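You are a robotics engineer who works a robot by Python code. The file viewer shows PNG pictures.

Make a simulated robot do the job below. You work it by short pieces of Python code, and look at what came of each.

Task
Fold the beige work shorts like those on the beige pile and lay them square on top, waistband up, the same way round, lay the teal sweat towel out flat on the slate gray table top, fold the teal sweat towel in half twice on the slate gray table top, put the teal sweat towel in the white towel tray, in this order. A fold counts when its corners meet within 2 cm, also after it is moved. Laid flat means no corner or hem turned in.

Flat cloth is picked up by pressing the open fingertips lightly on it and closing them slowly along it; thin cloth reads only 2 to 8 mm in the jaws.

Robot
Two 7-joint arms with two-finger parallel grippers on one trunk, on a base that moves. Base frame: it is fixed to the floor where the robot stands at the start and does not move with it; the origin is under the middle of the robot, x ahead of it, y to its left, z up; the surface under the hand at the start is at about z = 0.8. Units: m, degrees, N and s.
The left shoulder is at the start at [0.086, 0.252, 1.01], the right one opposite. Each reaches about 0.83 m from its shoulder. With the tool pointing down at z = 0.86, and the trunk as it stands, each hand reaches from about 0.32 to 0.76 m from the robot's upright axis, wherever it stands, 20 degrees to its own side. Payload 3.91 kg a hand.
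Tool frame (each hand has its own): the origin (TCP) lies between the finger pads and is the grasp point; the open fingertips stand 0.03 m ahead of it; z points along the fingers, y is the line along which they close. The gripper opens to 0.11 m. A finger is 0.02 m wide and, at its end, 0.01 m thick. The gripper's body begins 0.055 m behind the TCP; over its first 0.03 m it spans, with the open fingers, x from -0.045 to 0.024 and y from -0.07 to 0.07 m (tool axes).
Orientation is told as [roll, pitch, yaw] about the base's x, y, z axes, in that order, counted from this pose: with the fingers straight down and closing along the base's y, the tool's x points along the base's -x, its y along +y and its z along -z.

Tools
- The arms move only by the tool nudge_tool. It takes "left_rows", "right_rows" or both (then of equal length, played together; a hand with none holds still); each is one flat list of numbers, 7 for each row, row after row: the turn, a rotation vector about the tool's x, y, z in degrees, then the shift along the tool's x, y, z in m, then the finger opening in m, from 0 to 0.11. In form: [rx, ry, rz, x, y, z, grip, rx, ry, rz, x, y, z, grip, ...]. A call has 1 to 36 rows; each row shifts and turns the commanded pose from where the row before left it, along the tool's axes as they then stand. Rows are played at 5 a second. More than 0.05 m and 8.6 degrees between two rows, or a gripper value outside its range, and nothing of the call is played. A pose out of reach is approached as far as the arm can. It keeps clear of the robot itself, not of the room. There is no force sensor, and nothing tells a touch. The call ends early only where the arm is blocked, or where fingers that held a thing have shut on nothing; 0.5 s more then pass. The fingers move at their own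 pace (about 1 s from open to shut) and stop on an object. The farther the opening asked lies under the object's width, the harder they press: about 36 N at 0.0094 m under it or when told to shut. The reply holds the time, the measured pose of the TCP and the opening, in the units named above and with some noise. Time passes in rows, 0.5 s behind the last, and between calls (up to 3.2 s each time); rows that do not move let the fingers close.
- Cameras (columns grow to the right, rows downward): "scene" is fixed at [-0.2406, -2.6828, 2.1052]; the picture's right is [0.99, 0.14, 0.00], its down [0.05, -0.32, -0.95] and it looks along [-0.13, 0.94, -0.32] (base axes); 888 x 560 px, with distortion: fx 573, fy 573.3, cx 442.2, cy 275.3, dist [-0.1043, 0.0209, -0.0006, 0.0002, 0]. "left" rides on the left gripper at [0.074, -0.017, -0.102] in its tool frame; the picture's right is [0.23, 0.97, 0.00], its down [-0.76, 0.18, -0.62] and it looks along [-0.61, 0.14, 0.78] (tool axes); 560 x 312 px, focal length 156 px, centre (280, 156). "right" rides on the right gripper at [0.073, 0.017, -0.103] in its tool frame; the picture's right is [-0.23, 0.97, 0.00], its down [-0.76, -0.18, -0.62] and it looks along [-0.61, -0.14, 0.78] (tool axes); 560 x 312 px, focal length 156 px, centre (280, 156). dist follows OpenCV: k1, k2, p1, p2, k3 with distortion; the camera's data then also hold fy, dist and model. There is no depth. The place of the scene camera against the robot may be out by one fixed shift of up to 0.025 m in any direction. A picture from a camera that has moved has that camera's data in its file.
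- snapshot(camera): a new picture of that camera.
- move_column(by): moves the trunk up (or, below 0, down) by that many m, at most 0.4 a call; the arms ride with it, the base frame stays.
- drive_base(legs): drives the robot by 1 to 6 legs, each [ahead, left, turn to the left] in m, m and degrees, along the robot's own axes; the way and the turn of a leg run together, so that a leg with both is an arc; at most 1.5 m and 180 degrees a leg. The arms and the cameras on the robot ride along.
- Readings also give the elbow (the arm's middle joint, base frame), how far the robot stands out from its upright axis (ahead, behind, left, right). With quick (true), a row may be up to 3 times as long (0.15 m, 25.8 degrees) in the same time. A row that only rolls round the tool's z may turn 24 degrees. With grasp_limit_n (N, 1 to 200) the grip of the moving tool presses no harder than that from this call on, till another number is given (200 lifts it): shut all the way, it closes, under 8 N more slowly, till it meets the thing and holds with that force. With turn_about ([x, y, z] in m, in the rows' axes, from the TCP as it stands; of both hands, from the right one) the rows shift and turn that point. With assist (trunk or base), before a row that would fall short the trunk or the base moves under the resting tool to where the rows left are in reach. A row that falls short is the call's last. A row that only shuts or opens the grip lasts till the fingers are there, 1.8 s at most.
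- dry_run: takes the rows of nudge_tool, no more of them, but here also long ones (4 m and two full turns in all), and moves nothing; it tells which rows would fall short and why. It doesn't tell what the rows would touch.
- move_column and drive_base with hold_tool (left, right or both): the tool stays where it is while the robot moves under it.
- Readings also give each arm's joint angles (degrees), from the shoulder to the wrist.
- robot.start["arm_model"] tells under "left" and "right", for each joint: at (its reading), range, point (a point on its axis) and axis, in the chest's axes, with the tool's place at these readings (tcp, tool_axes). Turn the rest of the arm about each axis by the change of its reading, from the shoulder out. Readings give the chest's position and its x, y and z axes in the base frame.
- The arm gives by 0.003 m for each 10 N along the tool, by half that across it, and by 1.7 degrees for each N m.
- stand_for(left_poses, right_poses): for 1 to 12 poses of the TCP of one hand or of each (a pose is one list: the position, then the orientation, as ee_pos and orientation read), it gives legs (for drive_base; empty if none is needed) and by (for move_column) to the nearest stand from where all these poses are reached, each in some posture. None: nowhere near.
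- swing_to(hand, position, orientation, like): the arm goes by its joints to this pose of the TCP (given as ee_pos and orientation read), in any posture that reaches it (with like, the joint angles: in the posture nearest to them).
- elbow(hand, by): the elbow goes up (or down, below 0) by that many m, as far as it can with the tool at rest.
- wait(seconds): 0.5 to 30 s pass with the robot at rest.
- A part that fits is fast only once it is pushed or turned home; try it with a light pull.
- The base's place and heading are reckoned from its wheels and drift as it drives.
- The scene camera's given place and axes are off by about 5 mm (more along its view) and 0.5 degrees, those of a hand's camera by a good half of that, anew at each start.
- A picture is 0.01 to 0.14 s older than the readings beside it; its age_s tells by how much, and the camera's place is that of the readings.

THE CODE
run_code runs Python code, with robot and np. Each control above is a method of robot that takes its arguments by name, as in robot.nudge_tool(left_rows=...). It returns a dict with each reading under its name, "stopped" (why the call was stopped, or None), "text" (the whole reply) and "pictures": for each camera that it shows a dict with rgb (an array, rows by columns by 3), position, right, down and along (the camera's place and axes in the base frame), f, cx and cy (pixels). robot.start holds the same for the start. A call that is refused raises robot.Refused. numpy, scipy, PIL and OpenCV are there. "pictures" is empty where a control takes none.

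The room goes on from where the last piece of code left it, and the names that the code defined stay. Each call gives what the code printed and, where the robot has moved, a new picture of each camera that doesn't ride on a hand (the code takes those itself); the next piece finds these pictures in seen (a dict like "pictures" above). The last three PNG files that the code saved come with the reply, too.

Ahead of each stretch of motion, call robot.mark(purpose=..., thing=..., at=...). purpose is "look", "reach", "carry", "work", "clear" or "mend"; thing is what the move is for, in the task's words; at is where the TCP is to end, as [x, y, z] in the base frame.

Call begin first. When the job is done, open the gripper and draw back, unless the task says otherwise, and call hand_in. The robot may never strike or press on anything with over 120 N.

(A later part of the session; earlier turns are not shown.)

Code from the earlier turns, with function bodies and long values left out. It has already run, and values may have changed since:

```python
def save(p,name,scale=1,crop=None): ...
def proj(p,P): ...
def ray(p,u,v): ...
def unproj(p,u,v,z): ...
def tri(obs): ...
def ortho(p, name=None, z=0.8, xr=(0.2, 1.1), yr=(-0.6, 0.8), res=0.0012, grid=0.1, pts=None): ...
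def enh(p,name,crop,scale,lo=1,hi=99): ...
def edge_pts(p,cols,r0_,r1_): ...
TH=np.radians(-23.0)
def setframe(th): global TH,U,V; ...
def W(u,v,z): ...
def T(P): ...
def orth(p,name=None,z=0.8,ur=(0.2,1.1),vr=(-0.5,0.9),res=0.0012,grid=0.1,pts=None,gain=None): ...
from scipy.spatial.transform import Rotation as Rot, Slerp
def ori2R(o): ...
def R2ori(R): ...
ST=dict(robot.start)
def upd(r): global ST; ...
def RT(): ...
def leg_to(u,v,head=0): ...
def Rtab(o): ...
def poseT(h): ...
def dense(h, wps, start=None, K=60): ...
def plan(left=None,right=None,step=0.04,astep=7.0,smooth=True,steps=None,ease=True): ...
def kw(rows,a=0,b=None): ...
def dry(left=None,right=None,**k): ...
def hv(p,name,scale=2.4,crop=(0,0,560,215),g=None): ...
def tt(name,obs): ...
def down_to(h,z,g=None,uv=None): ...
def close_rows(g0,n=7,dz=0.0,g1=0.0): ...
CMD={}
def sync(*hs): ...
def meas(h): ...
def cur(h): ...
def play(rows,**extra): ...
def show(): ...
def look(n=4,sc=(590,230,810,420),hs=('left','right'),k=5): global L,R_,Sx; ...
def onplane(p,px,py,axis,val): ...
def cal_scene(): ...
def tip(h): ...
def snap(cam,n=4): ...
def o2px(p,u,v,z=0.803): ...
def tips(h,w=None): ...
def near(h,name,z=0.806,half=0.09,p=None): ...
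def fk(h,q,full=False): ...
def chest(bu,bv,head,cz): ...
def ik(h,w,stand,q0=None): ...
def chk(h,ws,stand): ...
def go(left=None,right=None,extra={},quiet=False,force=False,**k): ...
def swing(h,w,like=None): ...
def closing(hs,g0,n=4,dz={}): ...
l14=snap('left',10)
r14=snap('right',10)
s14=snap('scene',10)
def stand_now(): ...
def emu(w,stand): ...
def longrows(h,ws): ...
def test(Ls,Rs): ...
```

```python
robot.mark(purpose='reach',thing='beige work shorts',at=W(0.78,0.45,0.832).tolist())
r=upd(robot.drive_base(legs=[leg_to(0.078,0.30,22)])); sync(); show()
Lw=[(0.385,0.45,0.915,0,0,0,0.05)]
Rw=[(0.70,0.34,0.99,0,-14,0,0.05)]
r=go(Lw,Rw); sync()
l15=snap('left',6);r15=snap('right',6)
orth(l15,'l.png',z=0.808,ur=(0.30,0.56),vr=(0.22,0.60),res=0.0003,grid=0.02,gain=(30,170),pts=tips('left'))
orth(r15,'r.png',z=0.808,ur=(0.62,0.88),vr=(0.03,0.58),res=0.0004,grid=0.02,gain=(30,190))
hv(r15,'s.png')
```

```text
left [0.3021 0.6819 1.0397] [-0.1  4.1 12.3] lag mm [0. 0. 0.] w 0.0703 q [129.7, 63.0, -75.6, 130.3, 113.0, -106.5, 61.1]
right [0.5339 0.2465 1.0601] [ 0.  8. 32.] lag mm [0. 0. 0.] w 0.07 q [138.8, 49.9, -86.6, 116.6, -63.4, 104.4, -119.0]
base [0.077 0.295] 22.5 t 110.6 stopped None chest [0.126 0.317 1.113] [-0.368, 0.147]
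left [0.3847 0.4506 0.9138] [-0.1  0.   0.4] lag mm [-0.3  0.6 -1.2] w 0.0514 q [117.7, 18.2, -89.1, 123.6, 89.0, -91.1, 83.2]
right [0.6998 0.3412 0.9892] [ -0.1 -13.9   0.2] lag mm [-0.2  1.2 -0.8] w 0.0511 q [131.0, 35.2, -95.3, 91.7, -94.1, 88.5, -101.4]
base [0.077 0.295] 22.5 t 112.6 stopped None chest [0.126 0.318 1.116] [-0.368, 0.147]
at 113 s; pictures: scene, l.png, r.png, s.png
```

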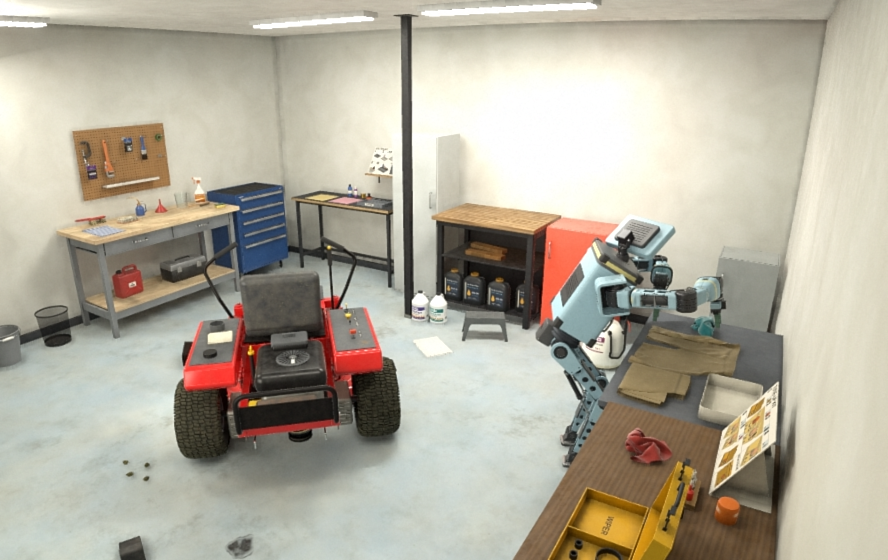

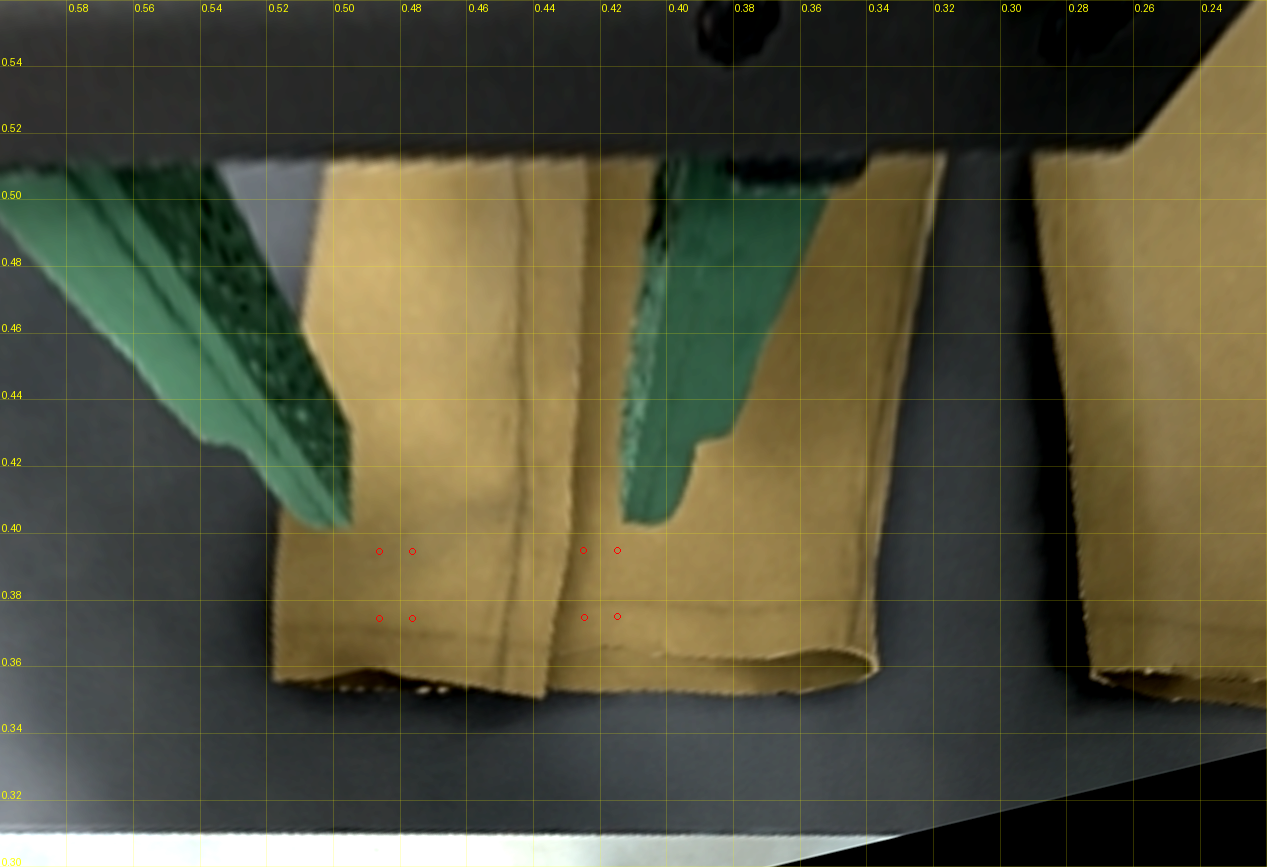

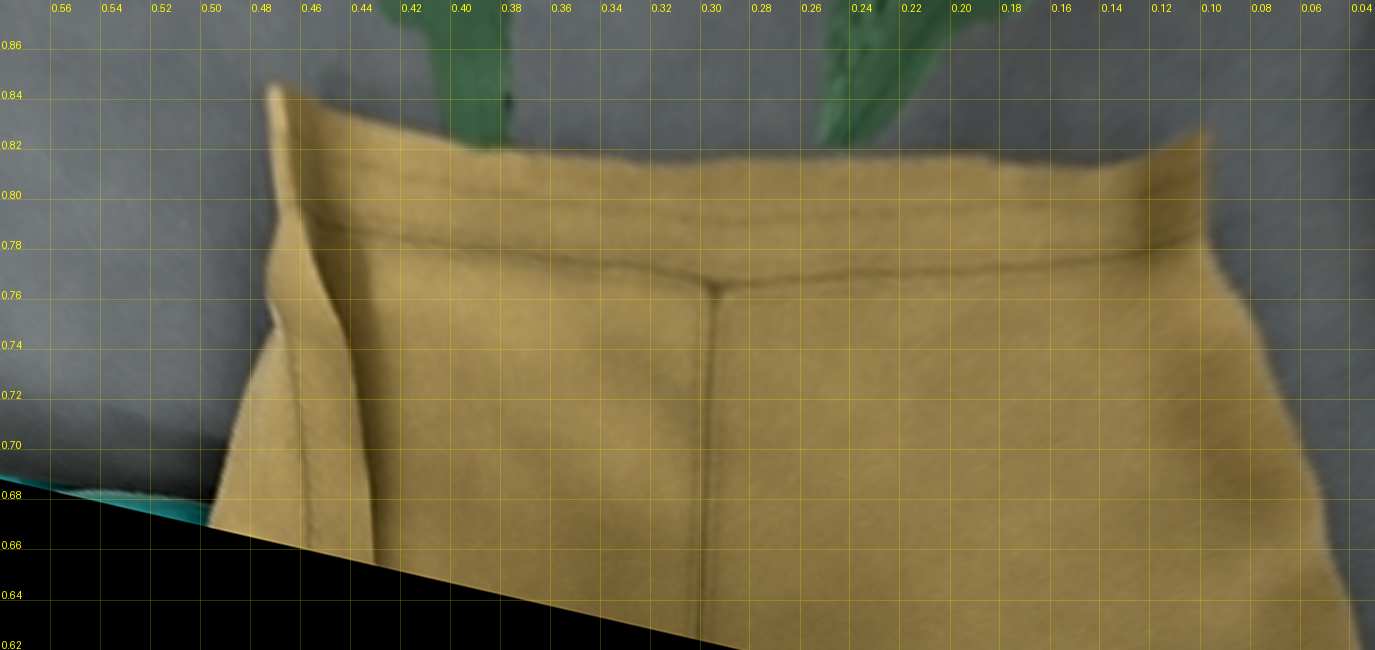

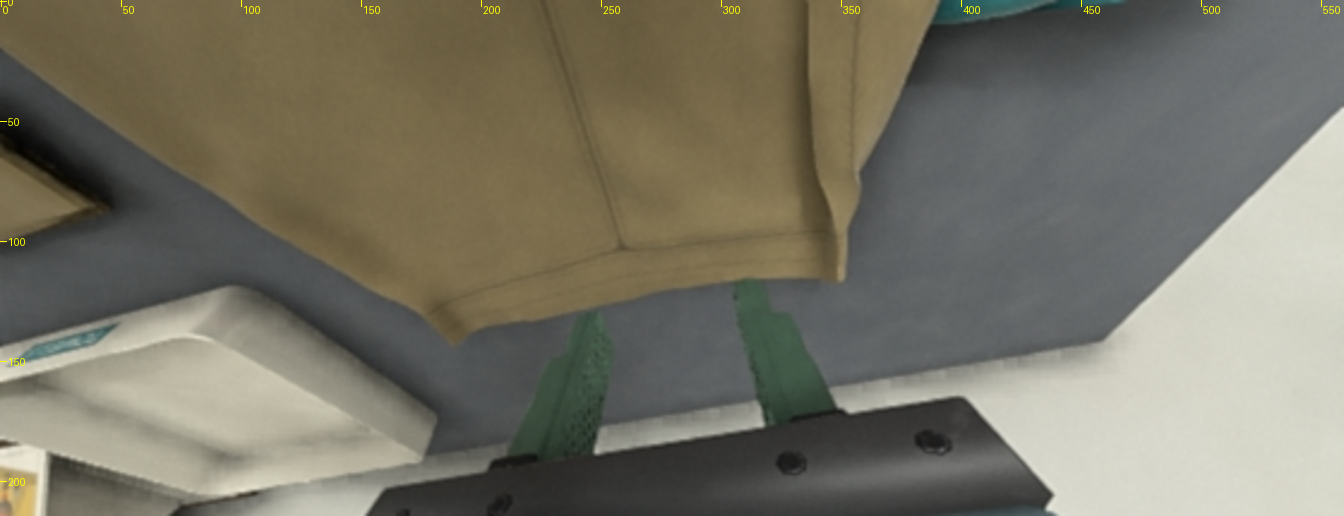

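```python
Lw=[(0.383,0.453,0.87,0,0,-4,0.05),(0.382,0.453,0.846,0,0,-5,0.05)]
Rw=[(0.755,0.43,0.93,0,-18,0,0.05),(0.772,0.454,0.885,0,-20,0,0.05)]
r=go(Lw,Rw,steps=[0.04,0.025])
l16=near('left','l.png',0.812,0.06);r16=snap('right');hv(r16,'s.png',4,(140,30,420,190))
tt('corner',[(r15,349,116.5),(r16,0,0)]) if 0 else None
near('right','r.png',0.825,0.07,p=r16);
```

```text
left [0.3826 0.4533 0.8464] [ 0.1  0.1 -5.1] lag mm [0.6 0.3 0.4] w 0.0514 q [112.6, 18.6, -96.4, 122.9, 79.9, -86.5, 77.2]
right [0.7718 0.4537 0.886 ] [  0.  -20.2  -0.2] lag mm [-0.2 -0.3  1. ] w 0.0511 q [119.8, 11.5, -99.0, 56.4, -104.0, 75.4, -109.0]
base [0.077 0.295] 22.5 t 114.3 stopped None chest [0.126 0.317 1.113] [-0.368, 0.147]
at 114 s; pictures: scene, l.png, s.png, r.png
```

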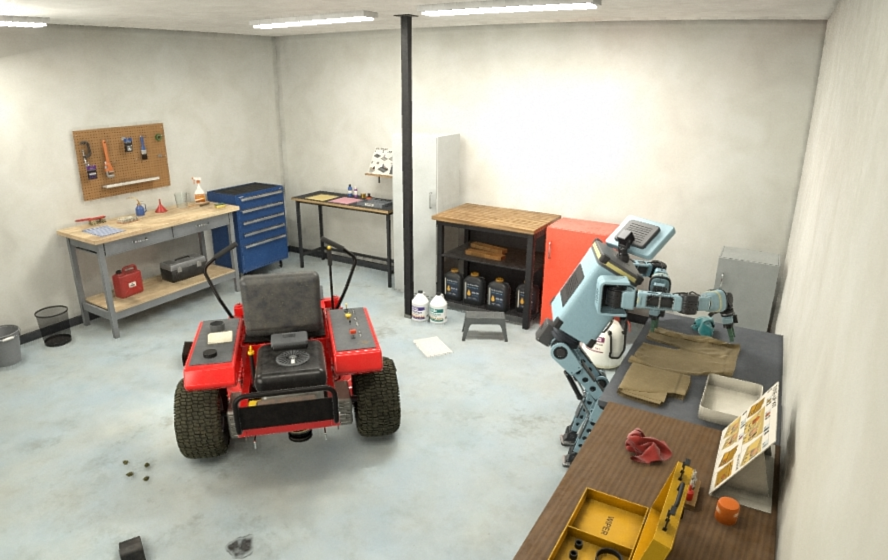

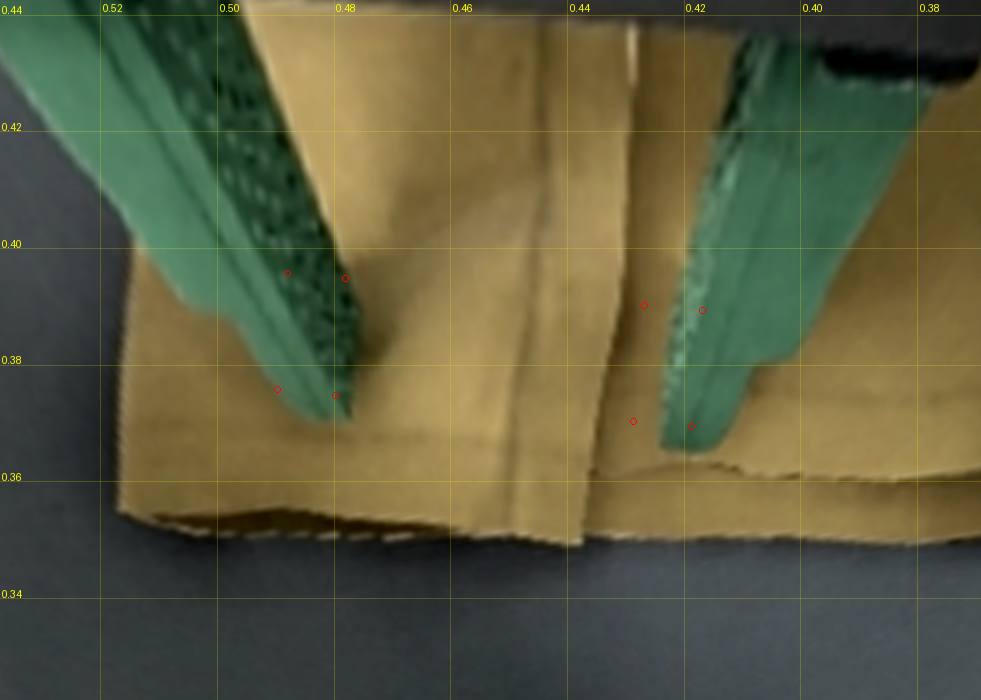

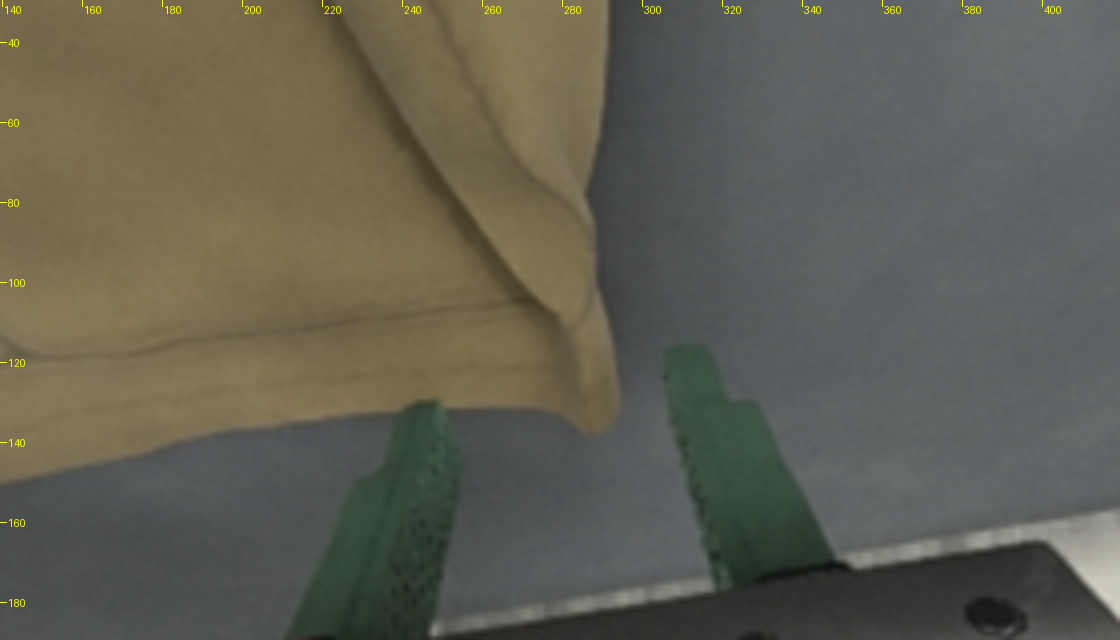

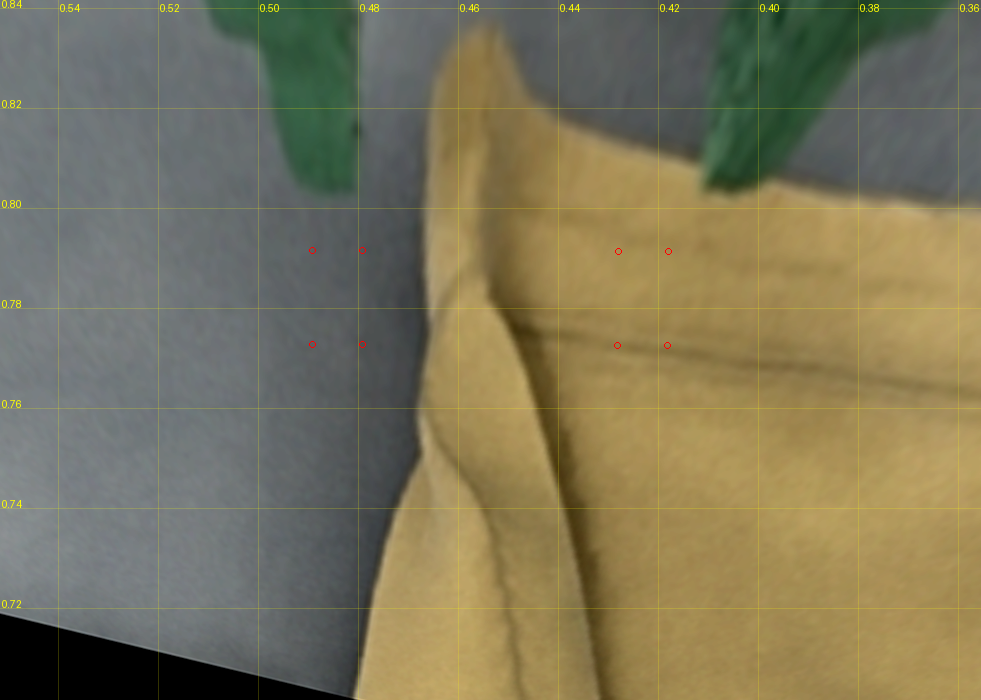

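```python
c1=tt('corner',[(r15,349,116.5),(r16,288,138)]); c2=tt('band',[(r15,346,96),(r16,280,108.5)])
tt('centreT',[(r15,258.7,102.5),(r16,146,118)])
Lw=[(0.382,0.452,0.8365,0,0,-5,0.05)]
Rw=[(0.779,0.456,0.843,0,-20,0,0.05)]
r=go(Lw,Rw,step=0.018)
l17=snap('left');r17=snap('right');hv(l17,'l.png',4,(140,30,420,190));hv(r17,'r.png',4,(140,30,420,190))
```

```text
corner [0.8173 0.4558 0.8387] [0.0008, 0.0008]
band [0.7878 0.4538 0.8172] [0.0017, 0.0017]
centreT [0.7672 0.2934 0.8053] [0.0009, 0.0009]
left [0.3822 0.4524 0.8376] [ 0.1  0.1 -5.1] lag mm [0.2 0.4 1.1] w 0.0514 q [111.7, 18.4, -97.2, 122.5, 78.6, -86.0, 77.3]
right [0.7797 0.4557 0.8432] [  0.1 -20.2  -0.2] lag mm [ 0.7 -0.3  0.2] w 0.0511 q [115.6, 9.2, -100.0, 50.7, -105.3, 71.3, -110.9]
base [0.077 0.295] 22.5 t 115.4 stopped None chest [0.126 0.317 1.113] [-0.368, 0.147]
at 116 s; pictures: scene, l.png, r.png
```

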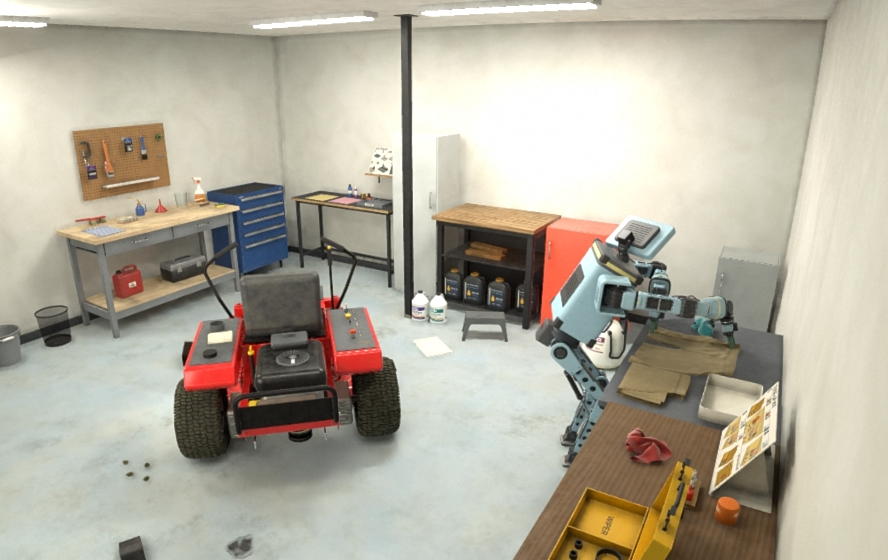

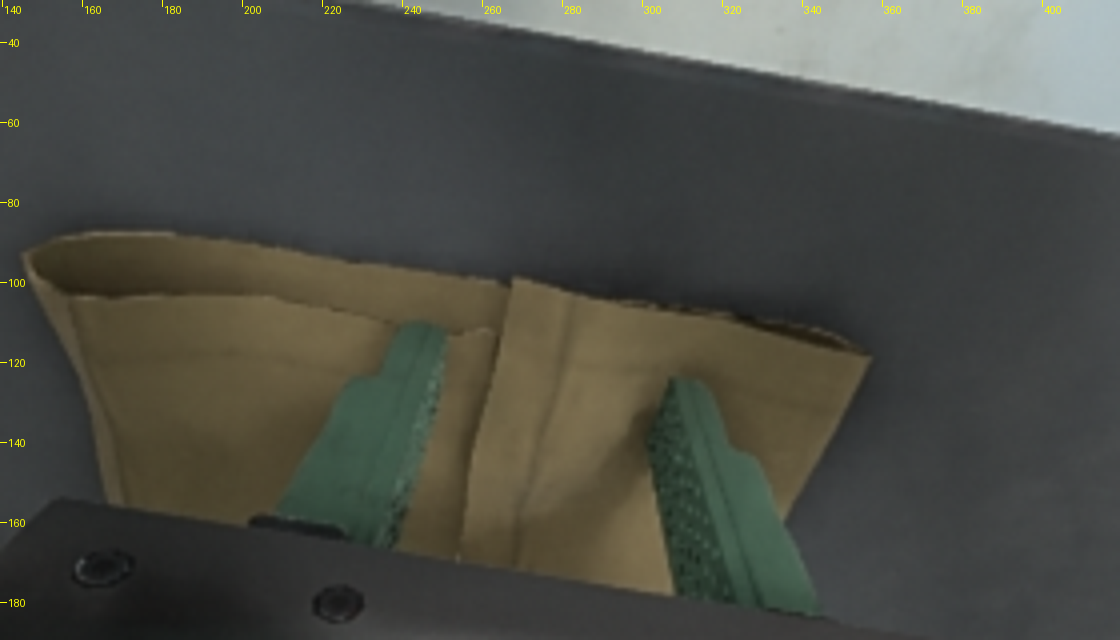

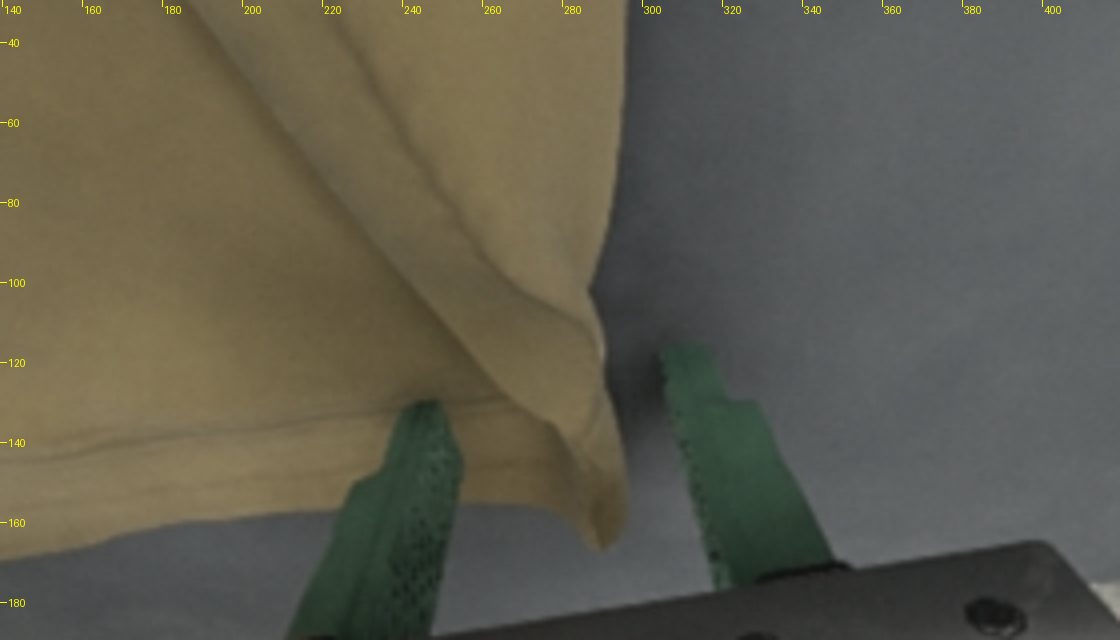

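```python
play(closing(('left','right'),0.05,3,dz={'right':0.004,'left':0.0005})); show()
l17=snap('left');r17=snap('right');hv(l17,'l.png',4,(140,30,420,190));hv(r17,'r.png',4,(140,30,420,190))
```

```text
left [0.3821 0.4522 0.8371] [ 0.1  0.1 -5.5] lag mm [0.1 0.2 1.1] w 0.0028 q [111.6, 18.4, -97.3, 122.5, 78.5, -85.9, 76.9]
right [0.7809 0.4552 0.8403] [  0.1 -20.2  -0.2] lag mm [ 0.5 -0.8  1.1] w 0.0038 q [115.3, 9.0, -100.0, 50.1, -105.4, 70.9, -111.2]
base [0.077 0.295] 22.5 t 121.8 stopped None chest [0.126 0.317 1.113] [-0.368, 0.147]
at 122 s; pictures: scene, l.png, r.png
```

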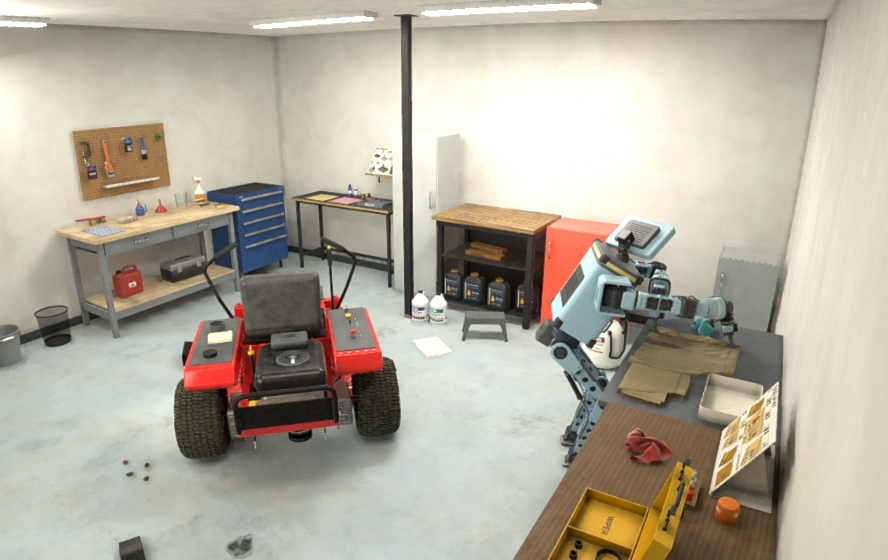

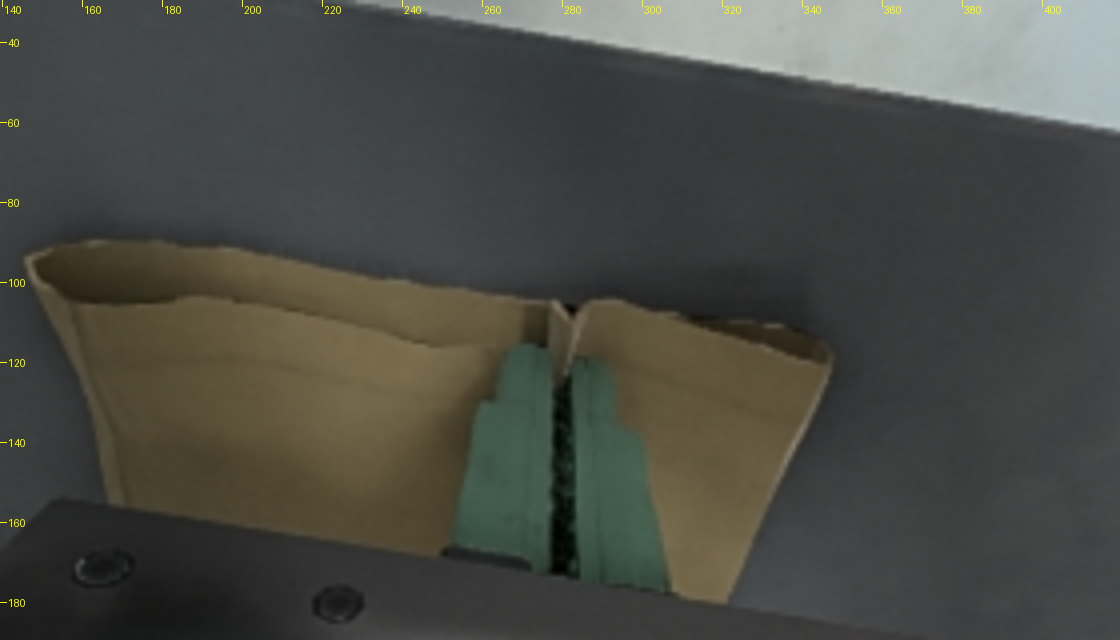

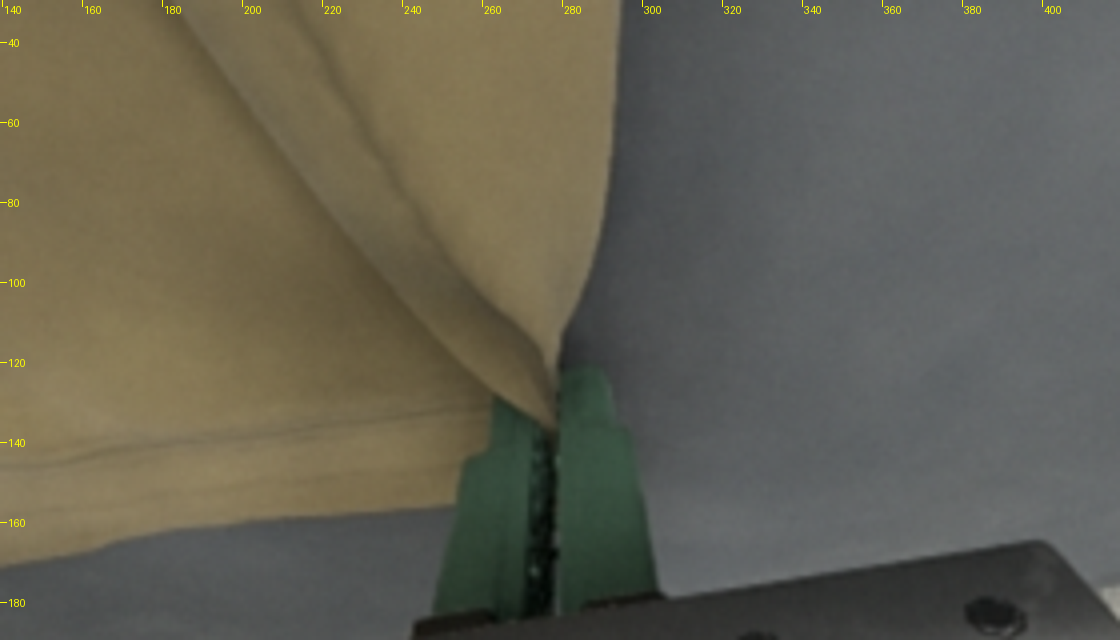

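```python
robot.mark(purpose='work',thing='beige work shorts',at=W(0.385,0.03,0.845).tolist())
Lw=[(0.385,0.445,0.92,0,0,-4,0),(0.39,0.385,1.01,0,0,0,0)]
Rw=[(0.781,0.445,0.885,0,-20,0,0),(0.781,0.415,0.922,0,-20,0,0)]
r=go(Lw,Rw,step=0.03)
l18,r18,s18=look(sc=(600,280,780,420),k=6)
```

```text
left [0.3892 0.385  1.0114] [ 0.1 -0.1 -0.4] lag mm [-0.8 -0.   1.4] w 0.0028 q [128.2, 5.8, -79.4, 114.7, 102.6, -96.8, 87.5]
right [0.7809 0.4144 0.9224] [  0.  -20.2  -0.2] lag mm [-0.1 -0.6  0.4] w 0.0038 q [124.1, 18.6, -99.4, 63.8, -101.6, 77.4, -109.8]
base [0.077 0.295] 22.5 t 123.7 stopped None chest [0.126 0.318 1.113] [-0.368, 0.147]
at 125 s; pictures: scene, l.png, r.png, s.png
```

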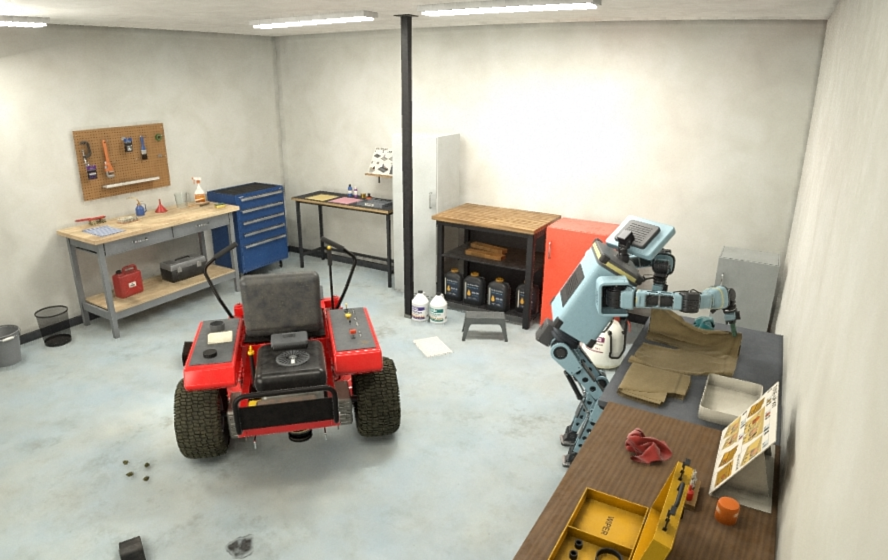

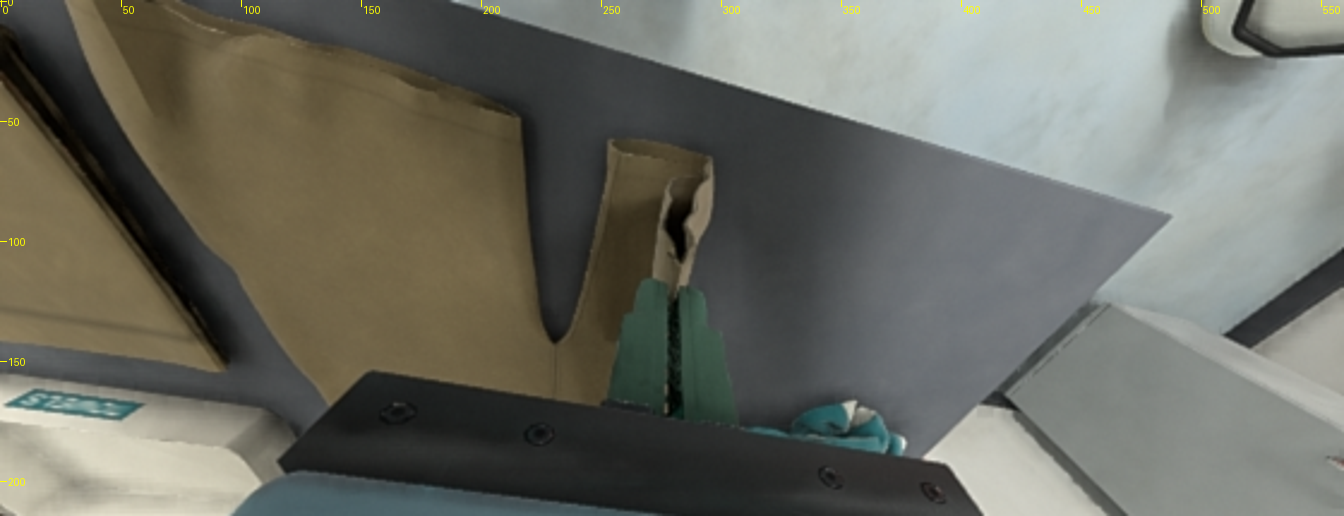

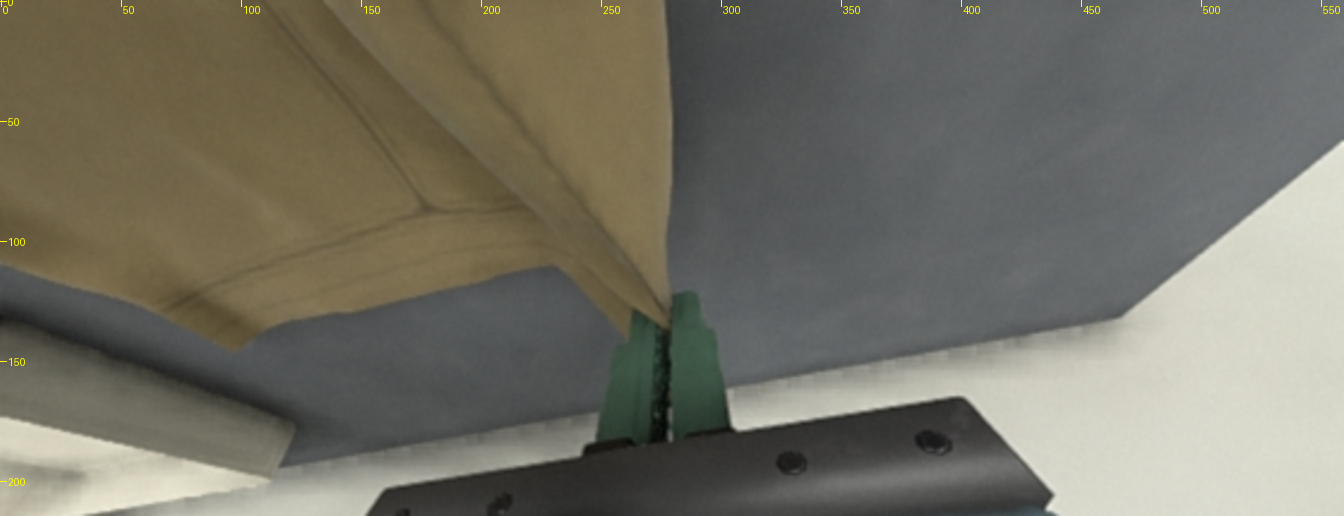

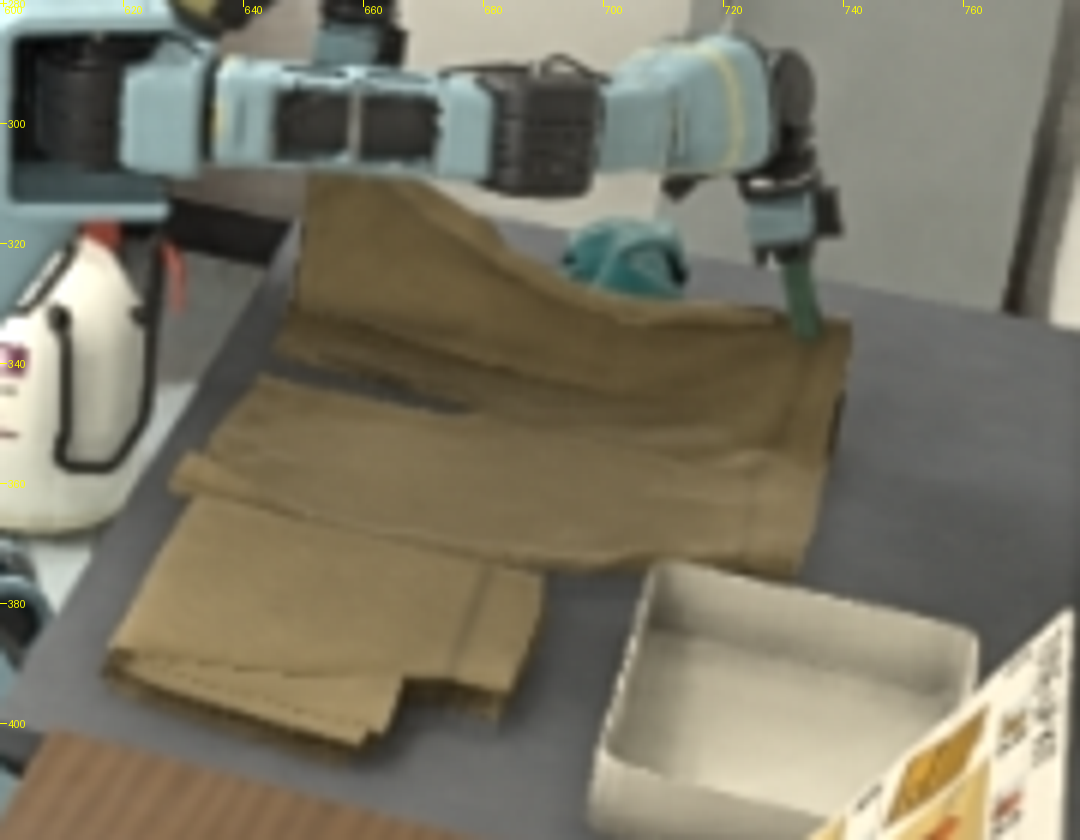

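```python
r=go([(0.383,0.375,1.02,0,0,0,0)],[(0.782,0.41,0.928,0,-20,0,0)],quiet=True)
s=stand_now()
r=upd(robot.drive_base(legs=[leg_to(s[0],s[1]-0.235,s[2])])); sync(); show()
l19,r19,s19=look(sc=(600,280,780,420),k=6)
```

```text
left [0.3769 0.1423 1.0206] [ 0.1 -0.1  0. ] lag mm [0. 0. 0.] w 0.0028 q [129.2, 4.2, -78.3, 114.5, 103.9, -97.1, 89.1]
right [0.7763 0.1795 0.9282] [ -0.  -20.2   0.2] lag mm [0. 0. 0.] w 0.0038 q [124.6, 19.3, -99.2, 64.3, -101.3, 77.8, -110.2]
base [0.071 0.061] 22.8 t 128.1 stopped None chest [0.121 0.083 1.113] [-0.368, 0.147]
at 129 s; pictures: scene, l.png, r.png, s.png
```

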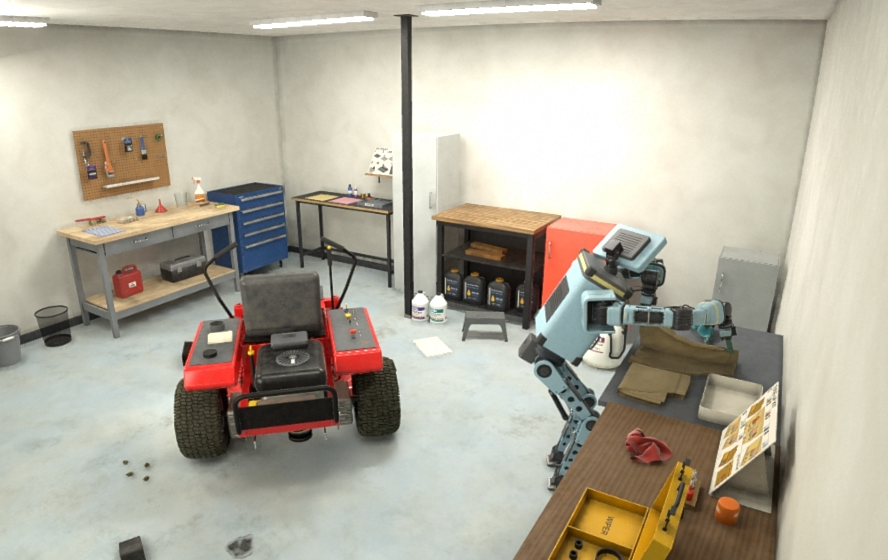

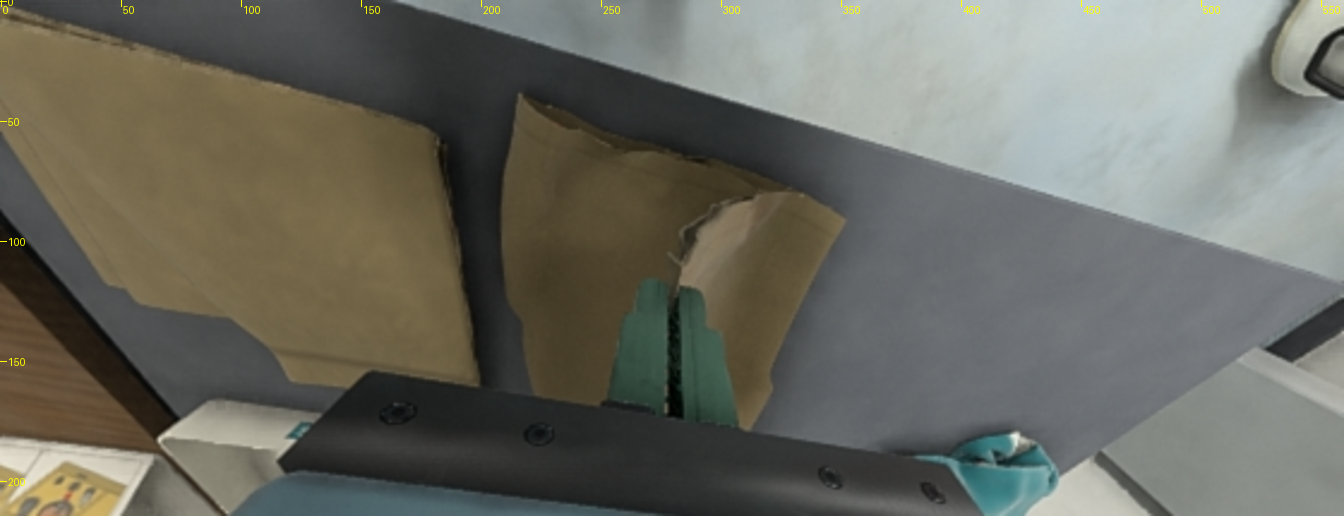

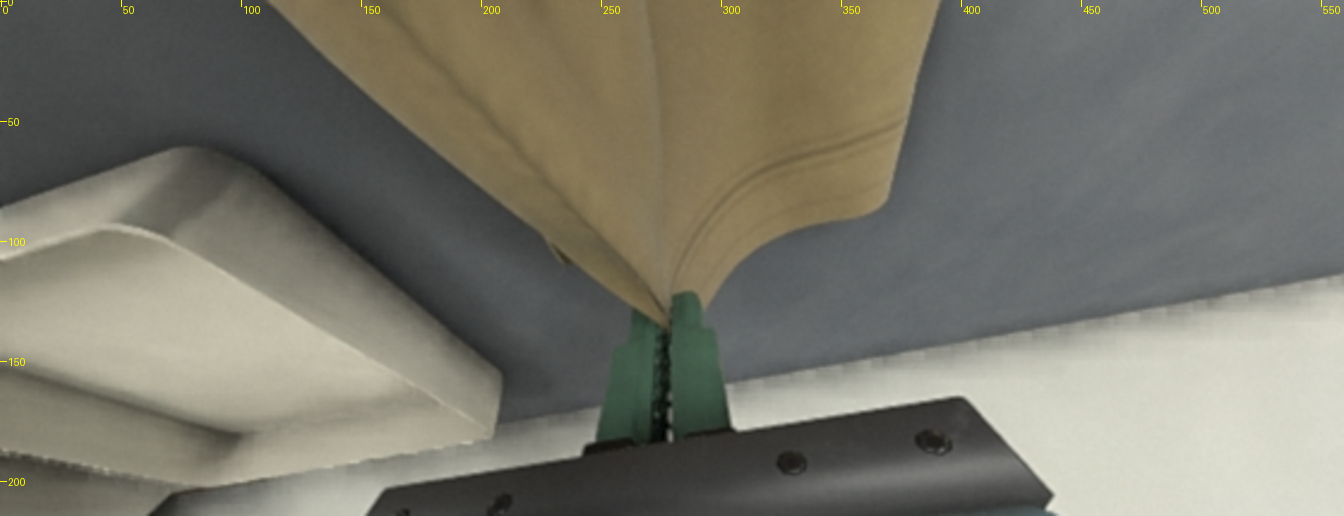

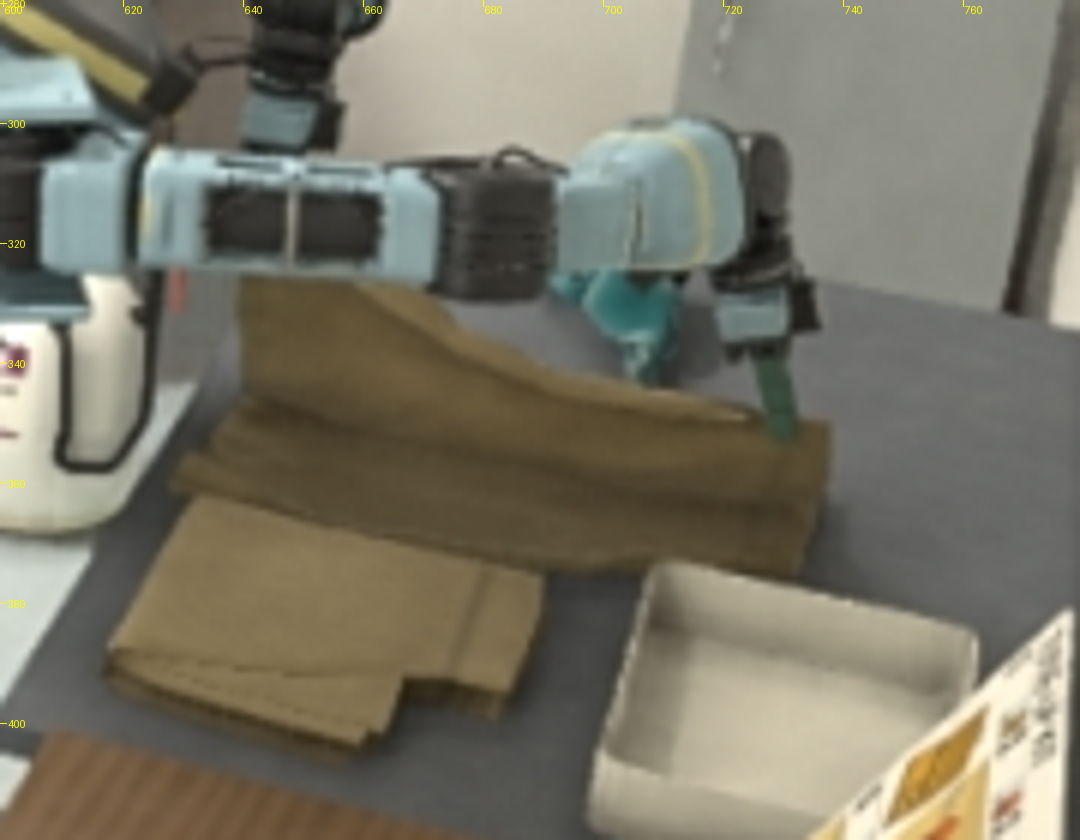

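```python
def o2T(p,px,py,z): return T(unproj(p,px,py,z)).round(4)
for z in(0.805,0.815,0.825):
    print(z,'hem corner',o2T(l19,216,39,z),'inner top',o2T(l19,352,91,z),'waist R',o2T(r19,236,110,z),'fold',o2T(r19,369,84,z))
print('pile near-left',o2T(l19,182,57,0.825),'before',o2T(l14,0,0,0.825) if 0 else '')
tt('hem corner',[(l19,216,39),(l18,28,0)]) if 0 else None
tt('WR corner',[(r15,190,143),(r18,98,145)])
tt('WR band',[(r15,178,129),(r18,70,130)])
orth(l19,'l.png',z=0.81,ur=(0.30,0.68),vr=(-0.34,0.36),res=0.0005,grid=0.02,gain=(30,170),pts=tips('left'))
orth(r19,'r.png',z=0.815,ur=(0.66,0.9),vr=(-0.04,0.36),res=0.0003,grid=0.02,gain=(30,190),pts=tips('right'))
```

```text
0.805 hem corner [0.3342 0.0243 0.805 ] inner top [0.3581 0.2811 0.805 ] waist R [0.8258 0.1062 0.805 ] fold [0.8338 0.3049 0.805 ]
0.815 hem corner [0.3331 0.0274 0.815 ] inner top [0.3563 0.2762 0.815 ] waist R [0.8179 0.1107 0.815 ] fold [0.8254 0.2992 0.815 ]
0.825 hem corner [0.3321 0.0305 0.825 ] inner top [0.3545 0.2712 0.825 ] waist R [0.8099 0.1153 0.825 ] fold [0.8171 0.2935 0.825 ]
pile near-left [ 0.3686 -0.0236  0.825 ] before 
WR corner [0.8114 0.1205 0.8269] [0.0006, 0.0006]
WR band [0.7765 0.1179 0.8215] [0.0029, 0.0029]
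at 129 s; pictures: l.png, r.png
```

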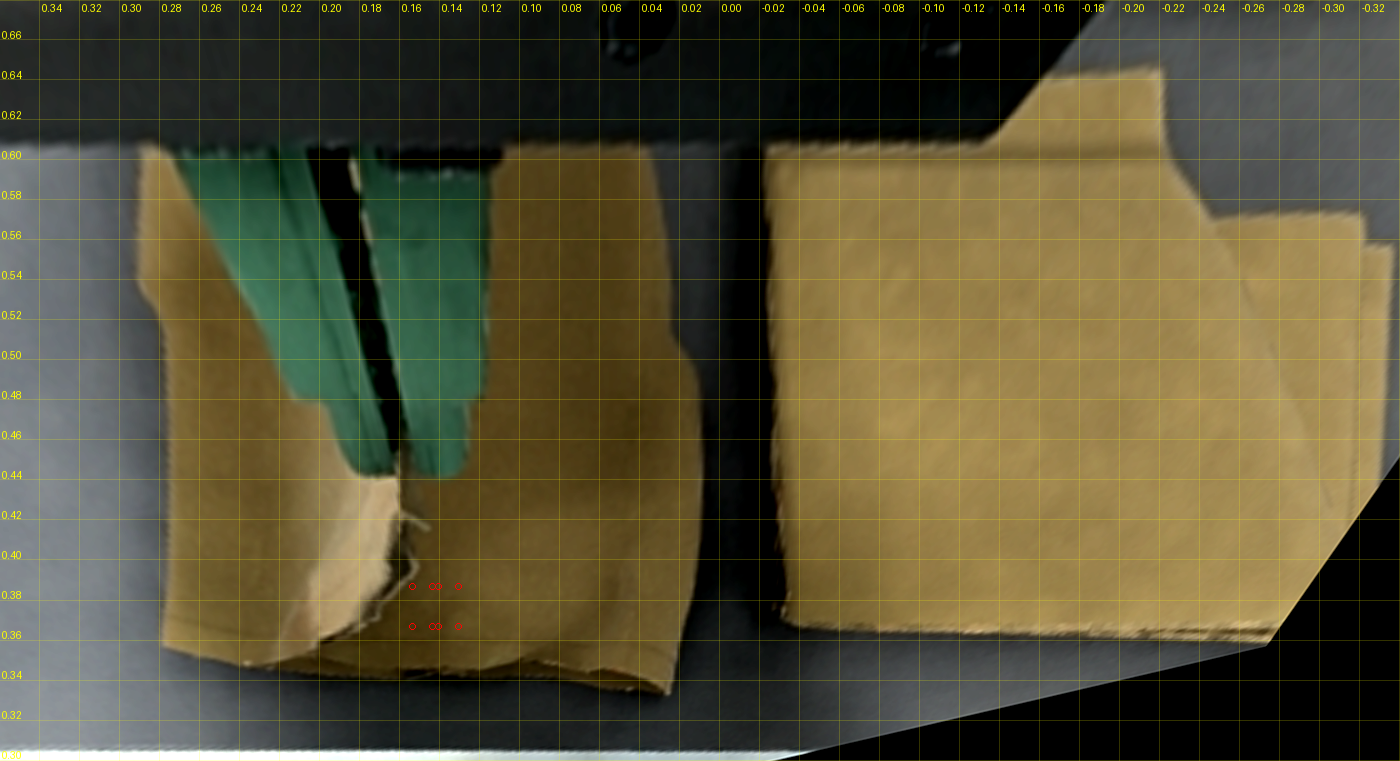

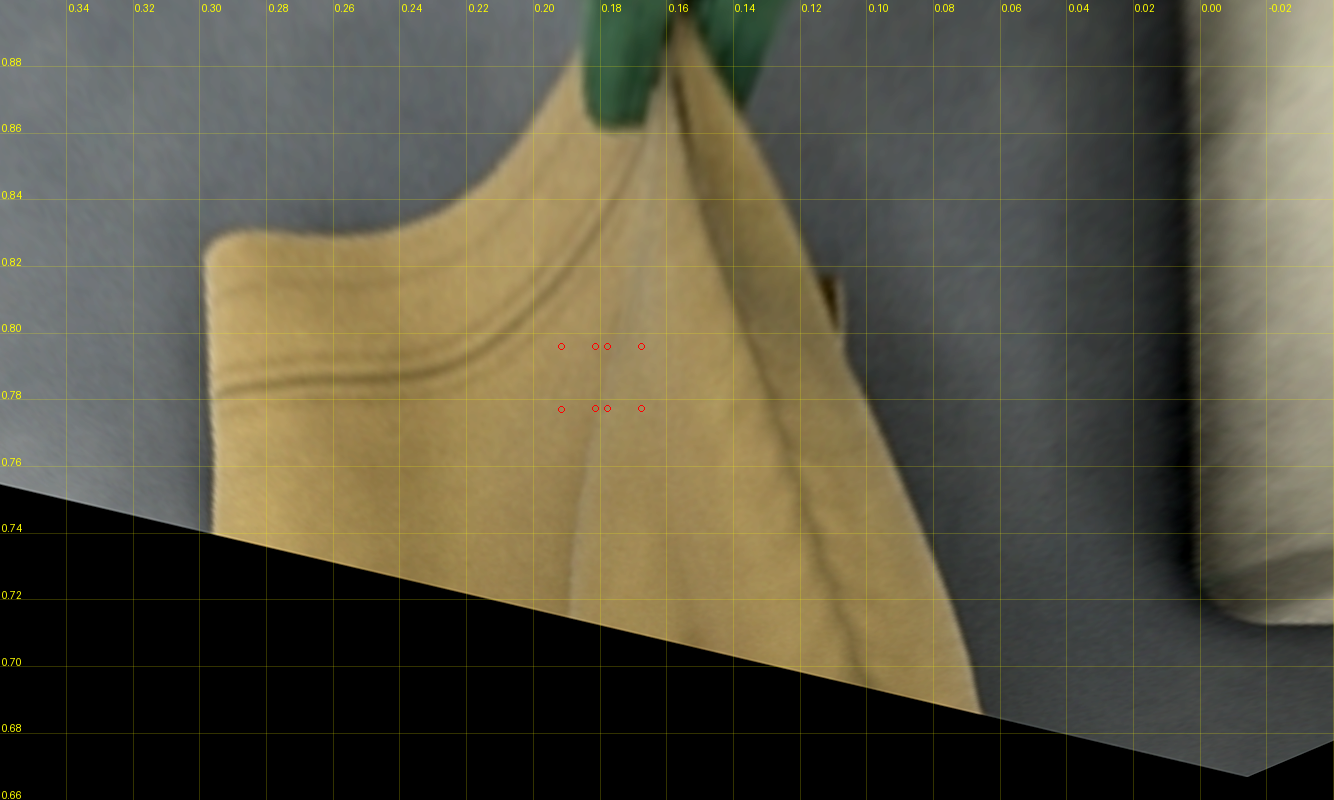

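```python
Lw=[(0.376,0.075,0.955,0,0,0,0),(0.375,0.036,0.89,0,0,0,0),(0.375,0.030,0.852,0,0,0,0)]
Rw=[(0.776,0.150,0.905,0,-20,0,0),(0.775,0.132,0.875,0,-20,0,0),(0.775,0.128,0.852,0,-20,0,0)]
r=go(Lw,Rw,step=0.025)
l20,r20,s20=look(sc=(600,280,780,420),k=6)
```

```text
left [0.3741 0.0292 0.8524] [0.1 0.  0.1] lag mm [-0.9 -0.8  0.4] w 0.0028 q [116.2, -15.4, -98.5, 102.1, 85.3, -83.4, 95.2]
right [0.7747 0.1268 0.8523] [  0.1 -20.2   0.2] lag mm [-0.3 -1.2  0.3] w 0.0038 q [118.8, 27.7, -102.1, 73.1, -106.7, 71.1, -106.8]
base [0.071 0.061] 22.8 t 131.0 stopped None chest [0.121 0.082 1.113] [-0.368, 0.147]
at 131 s; pictures: scene, l.png, r.png, s.png
```

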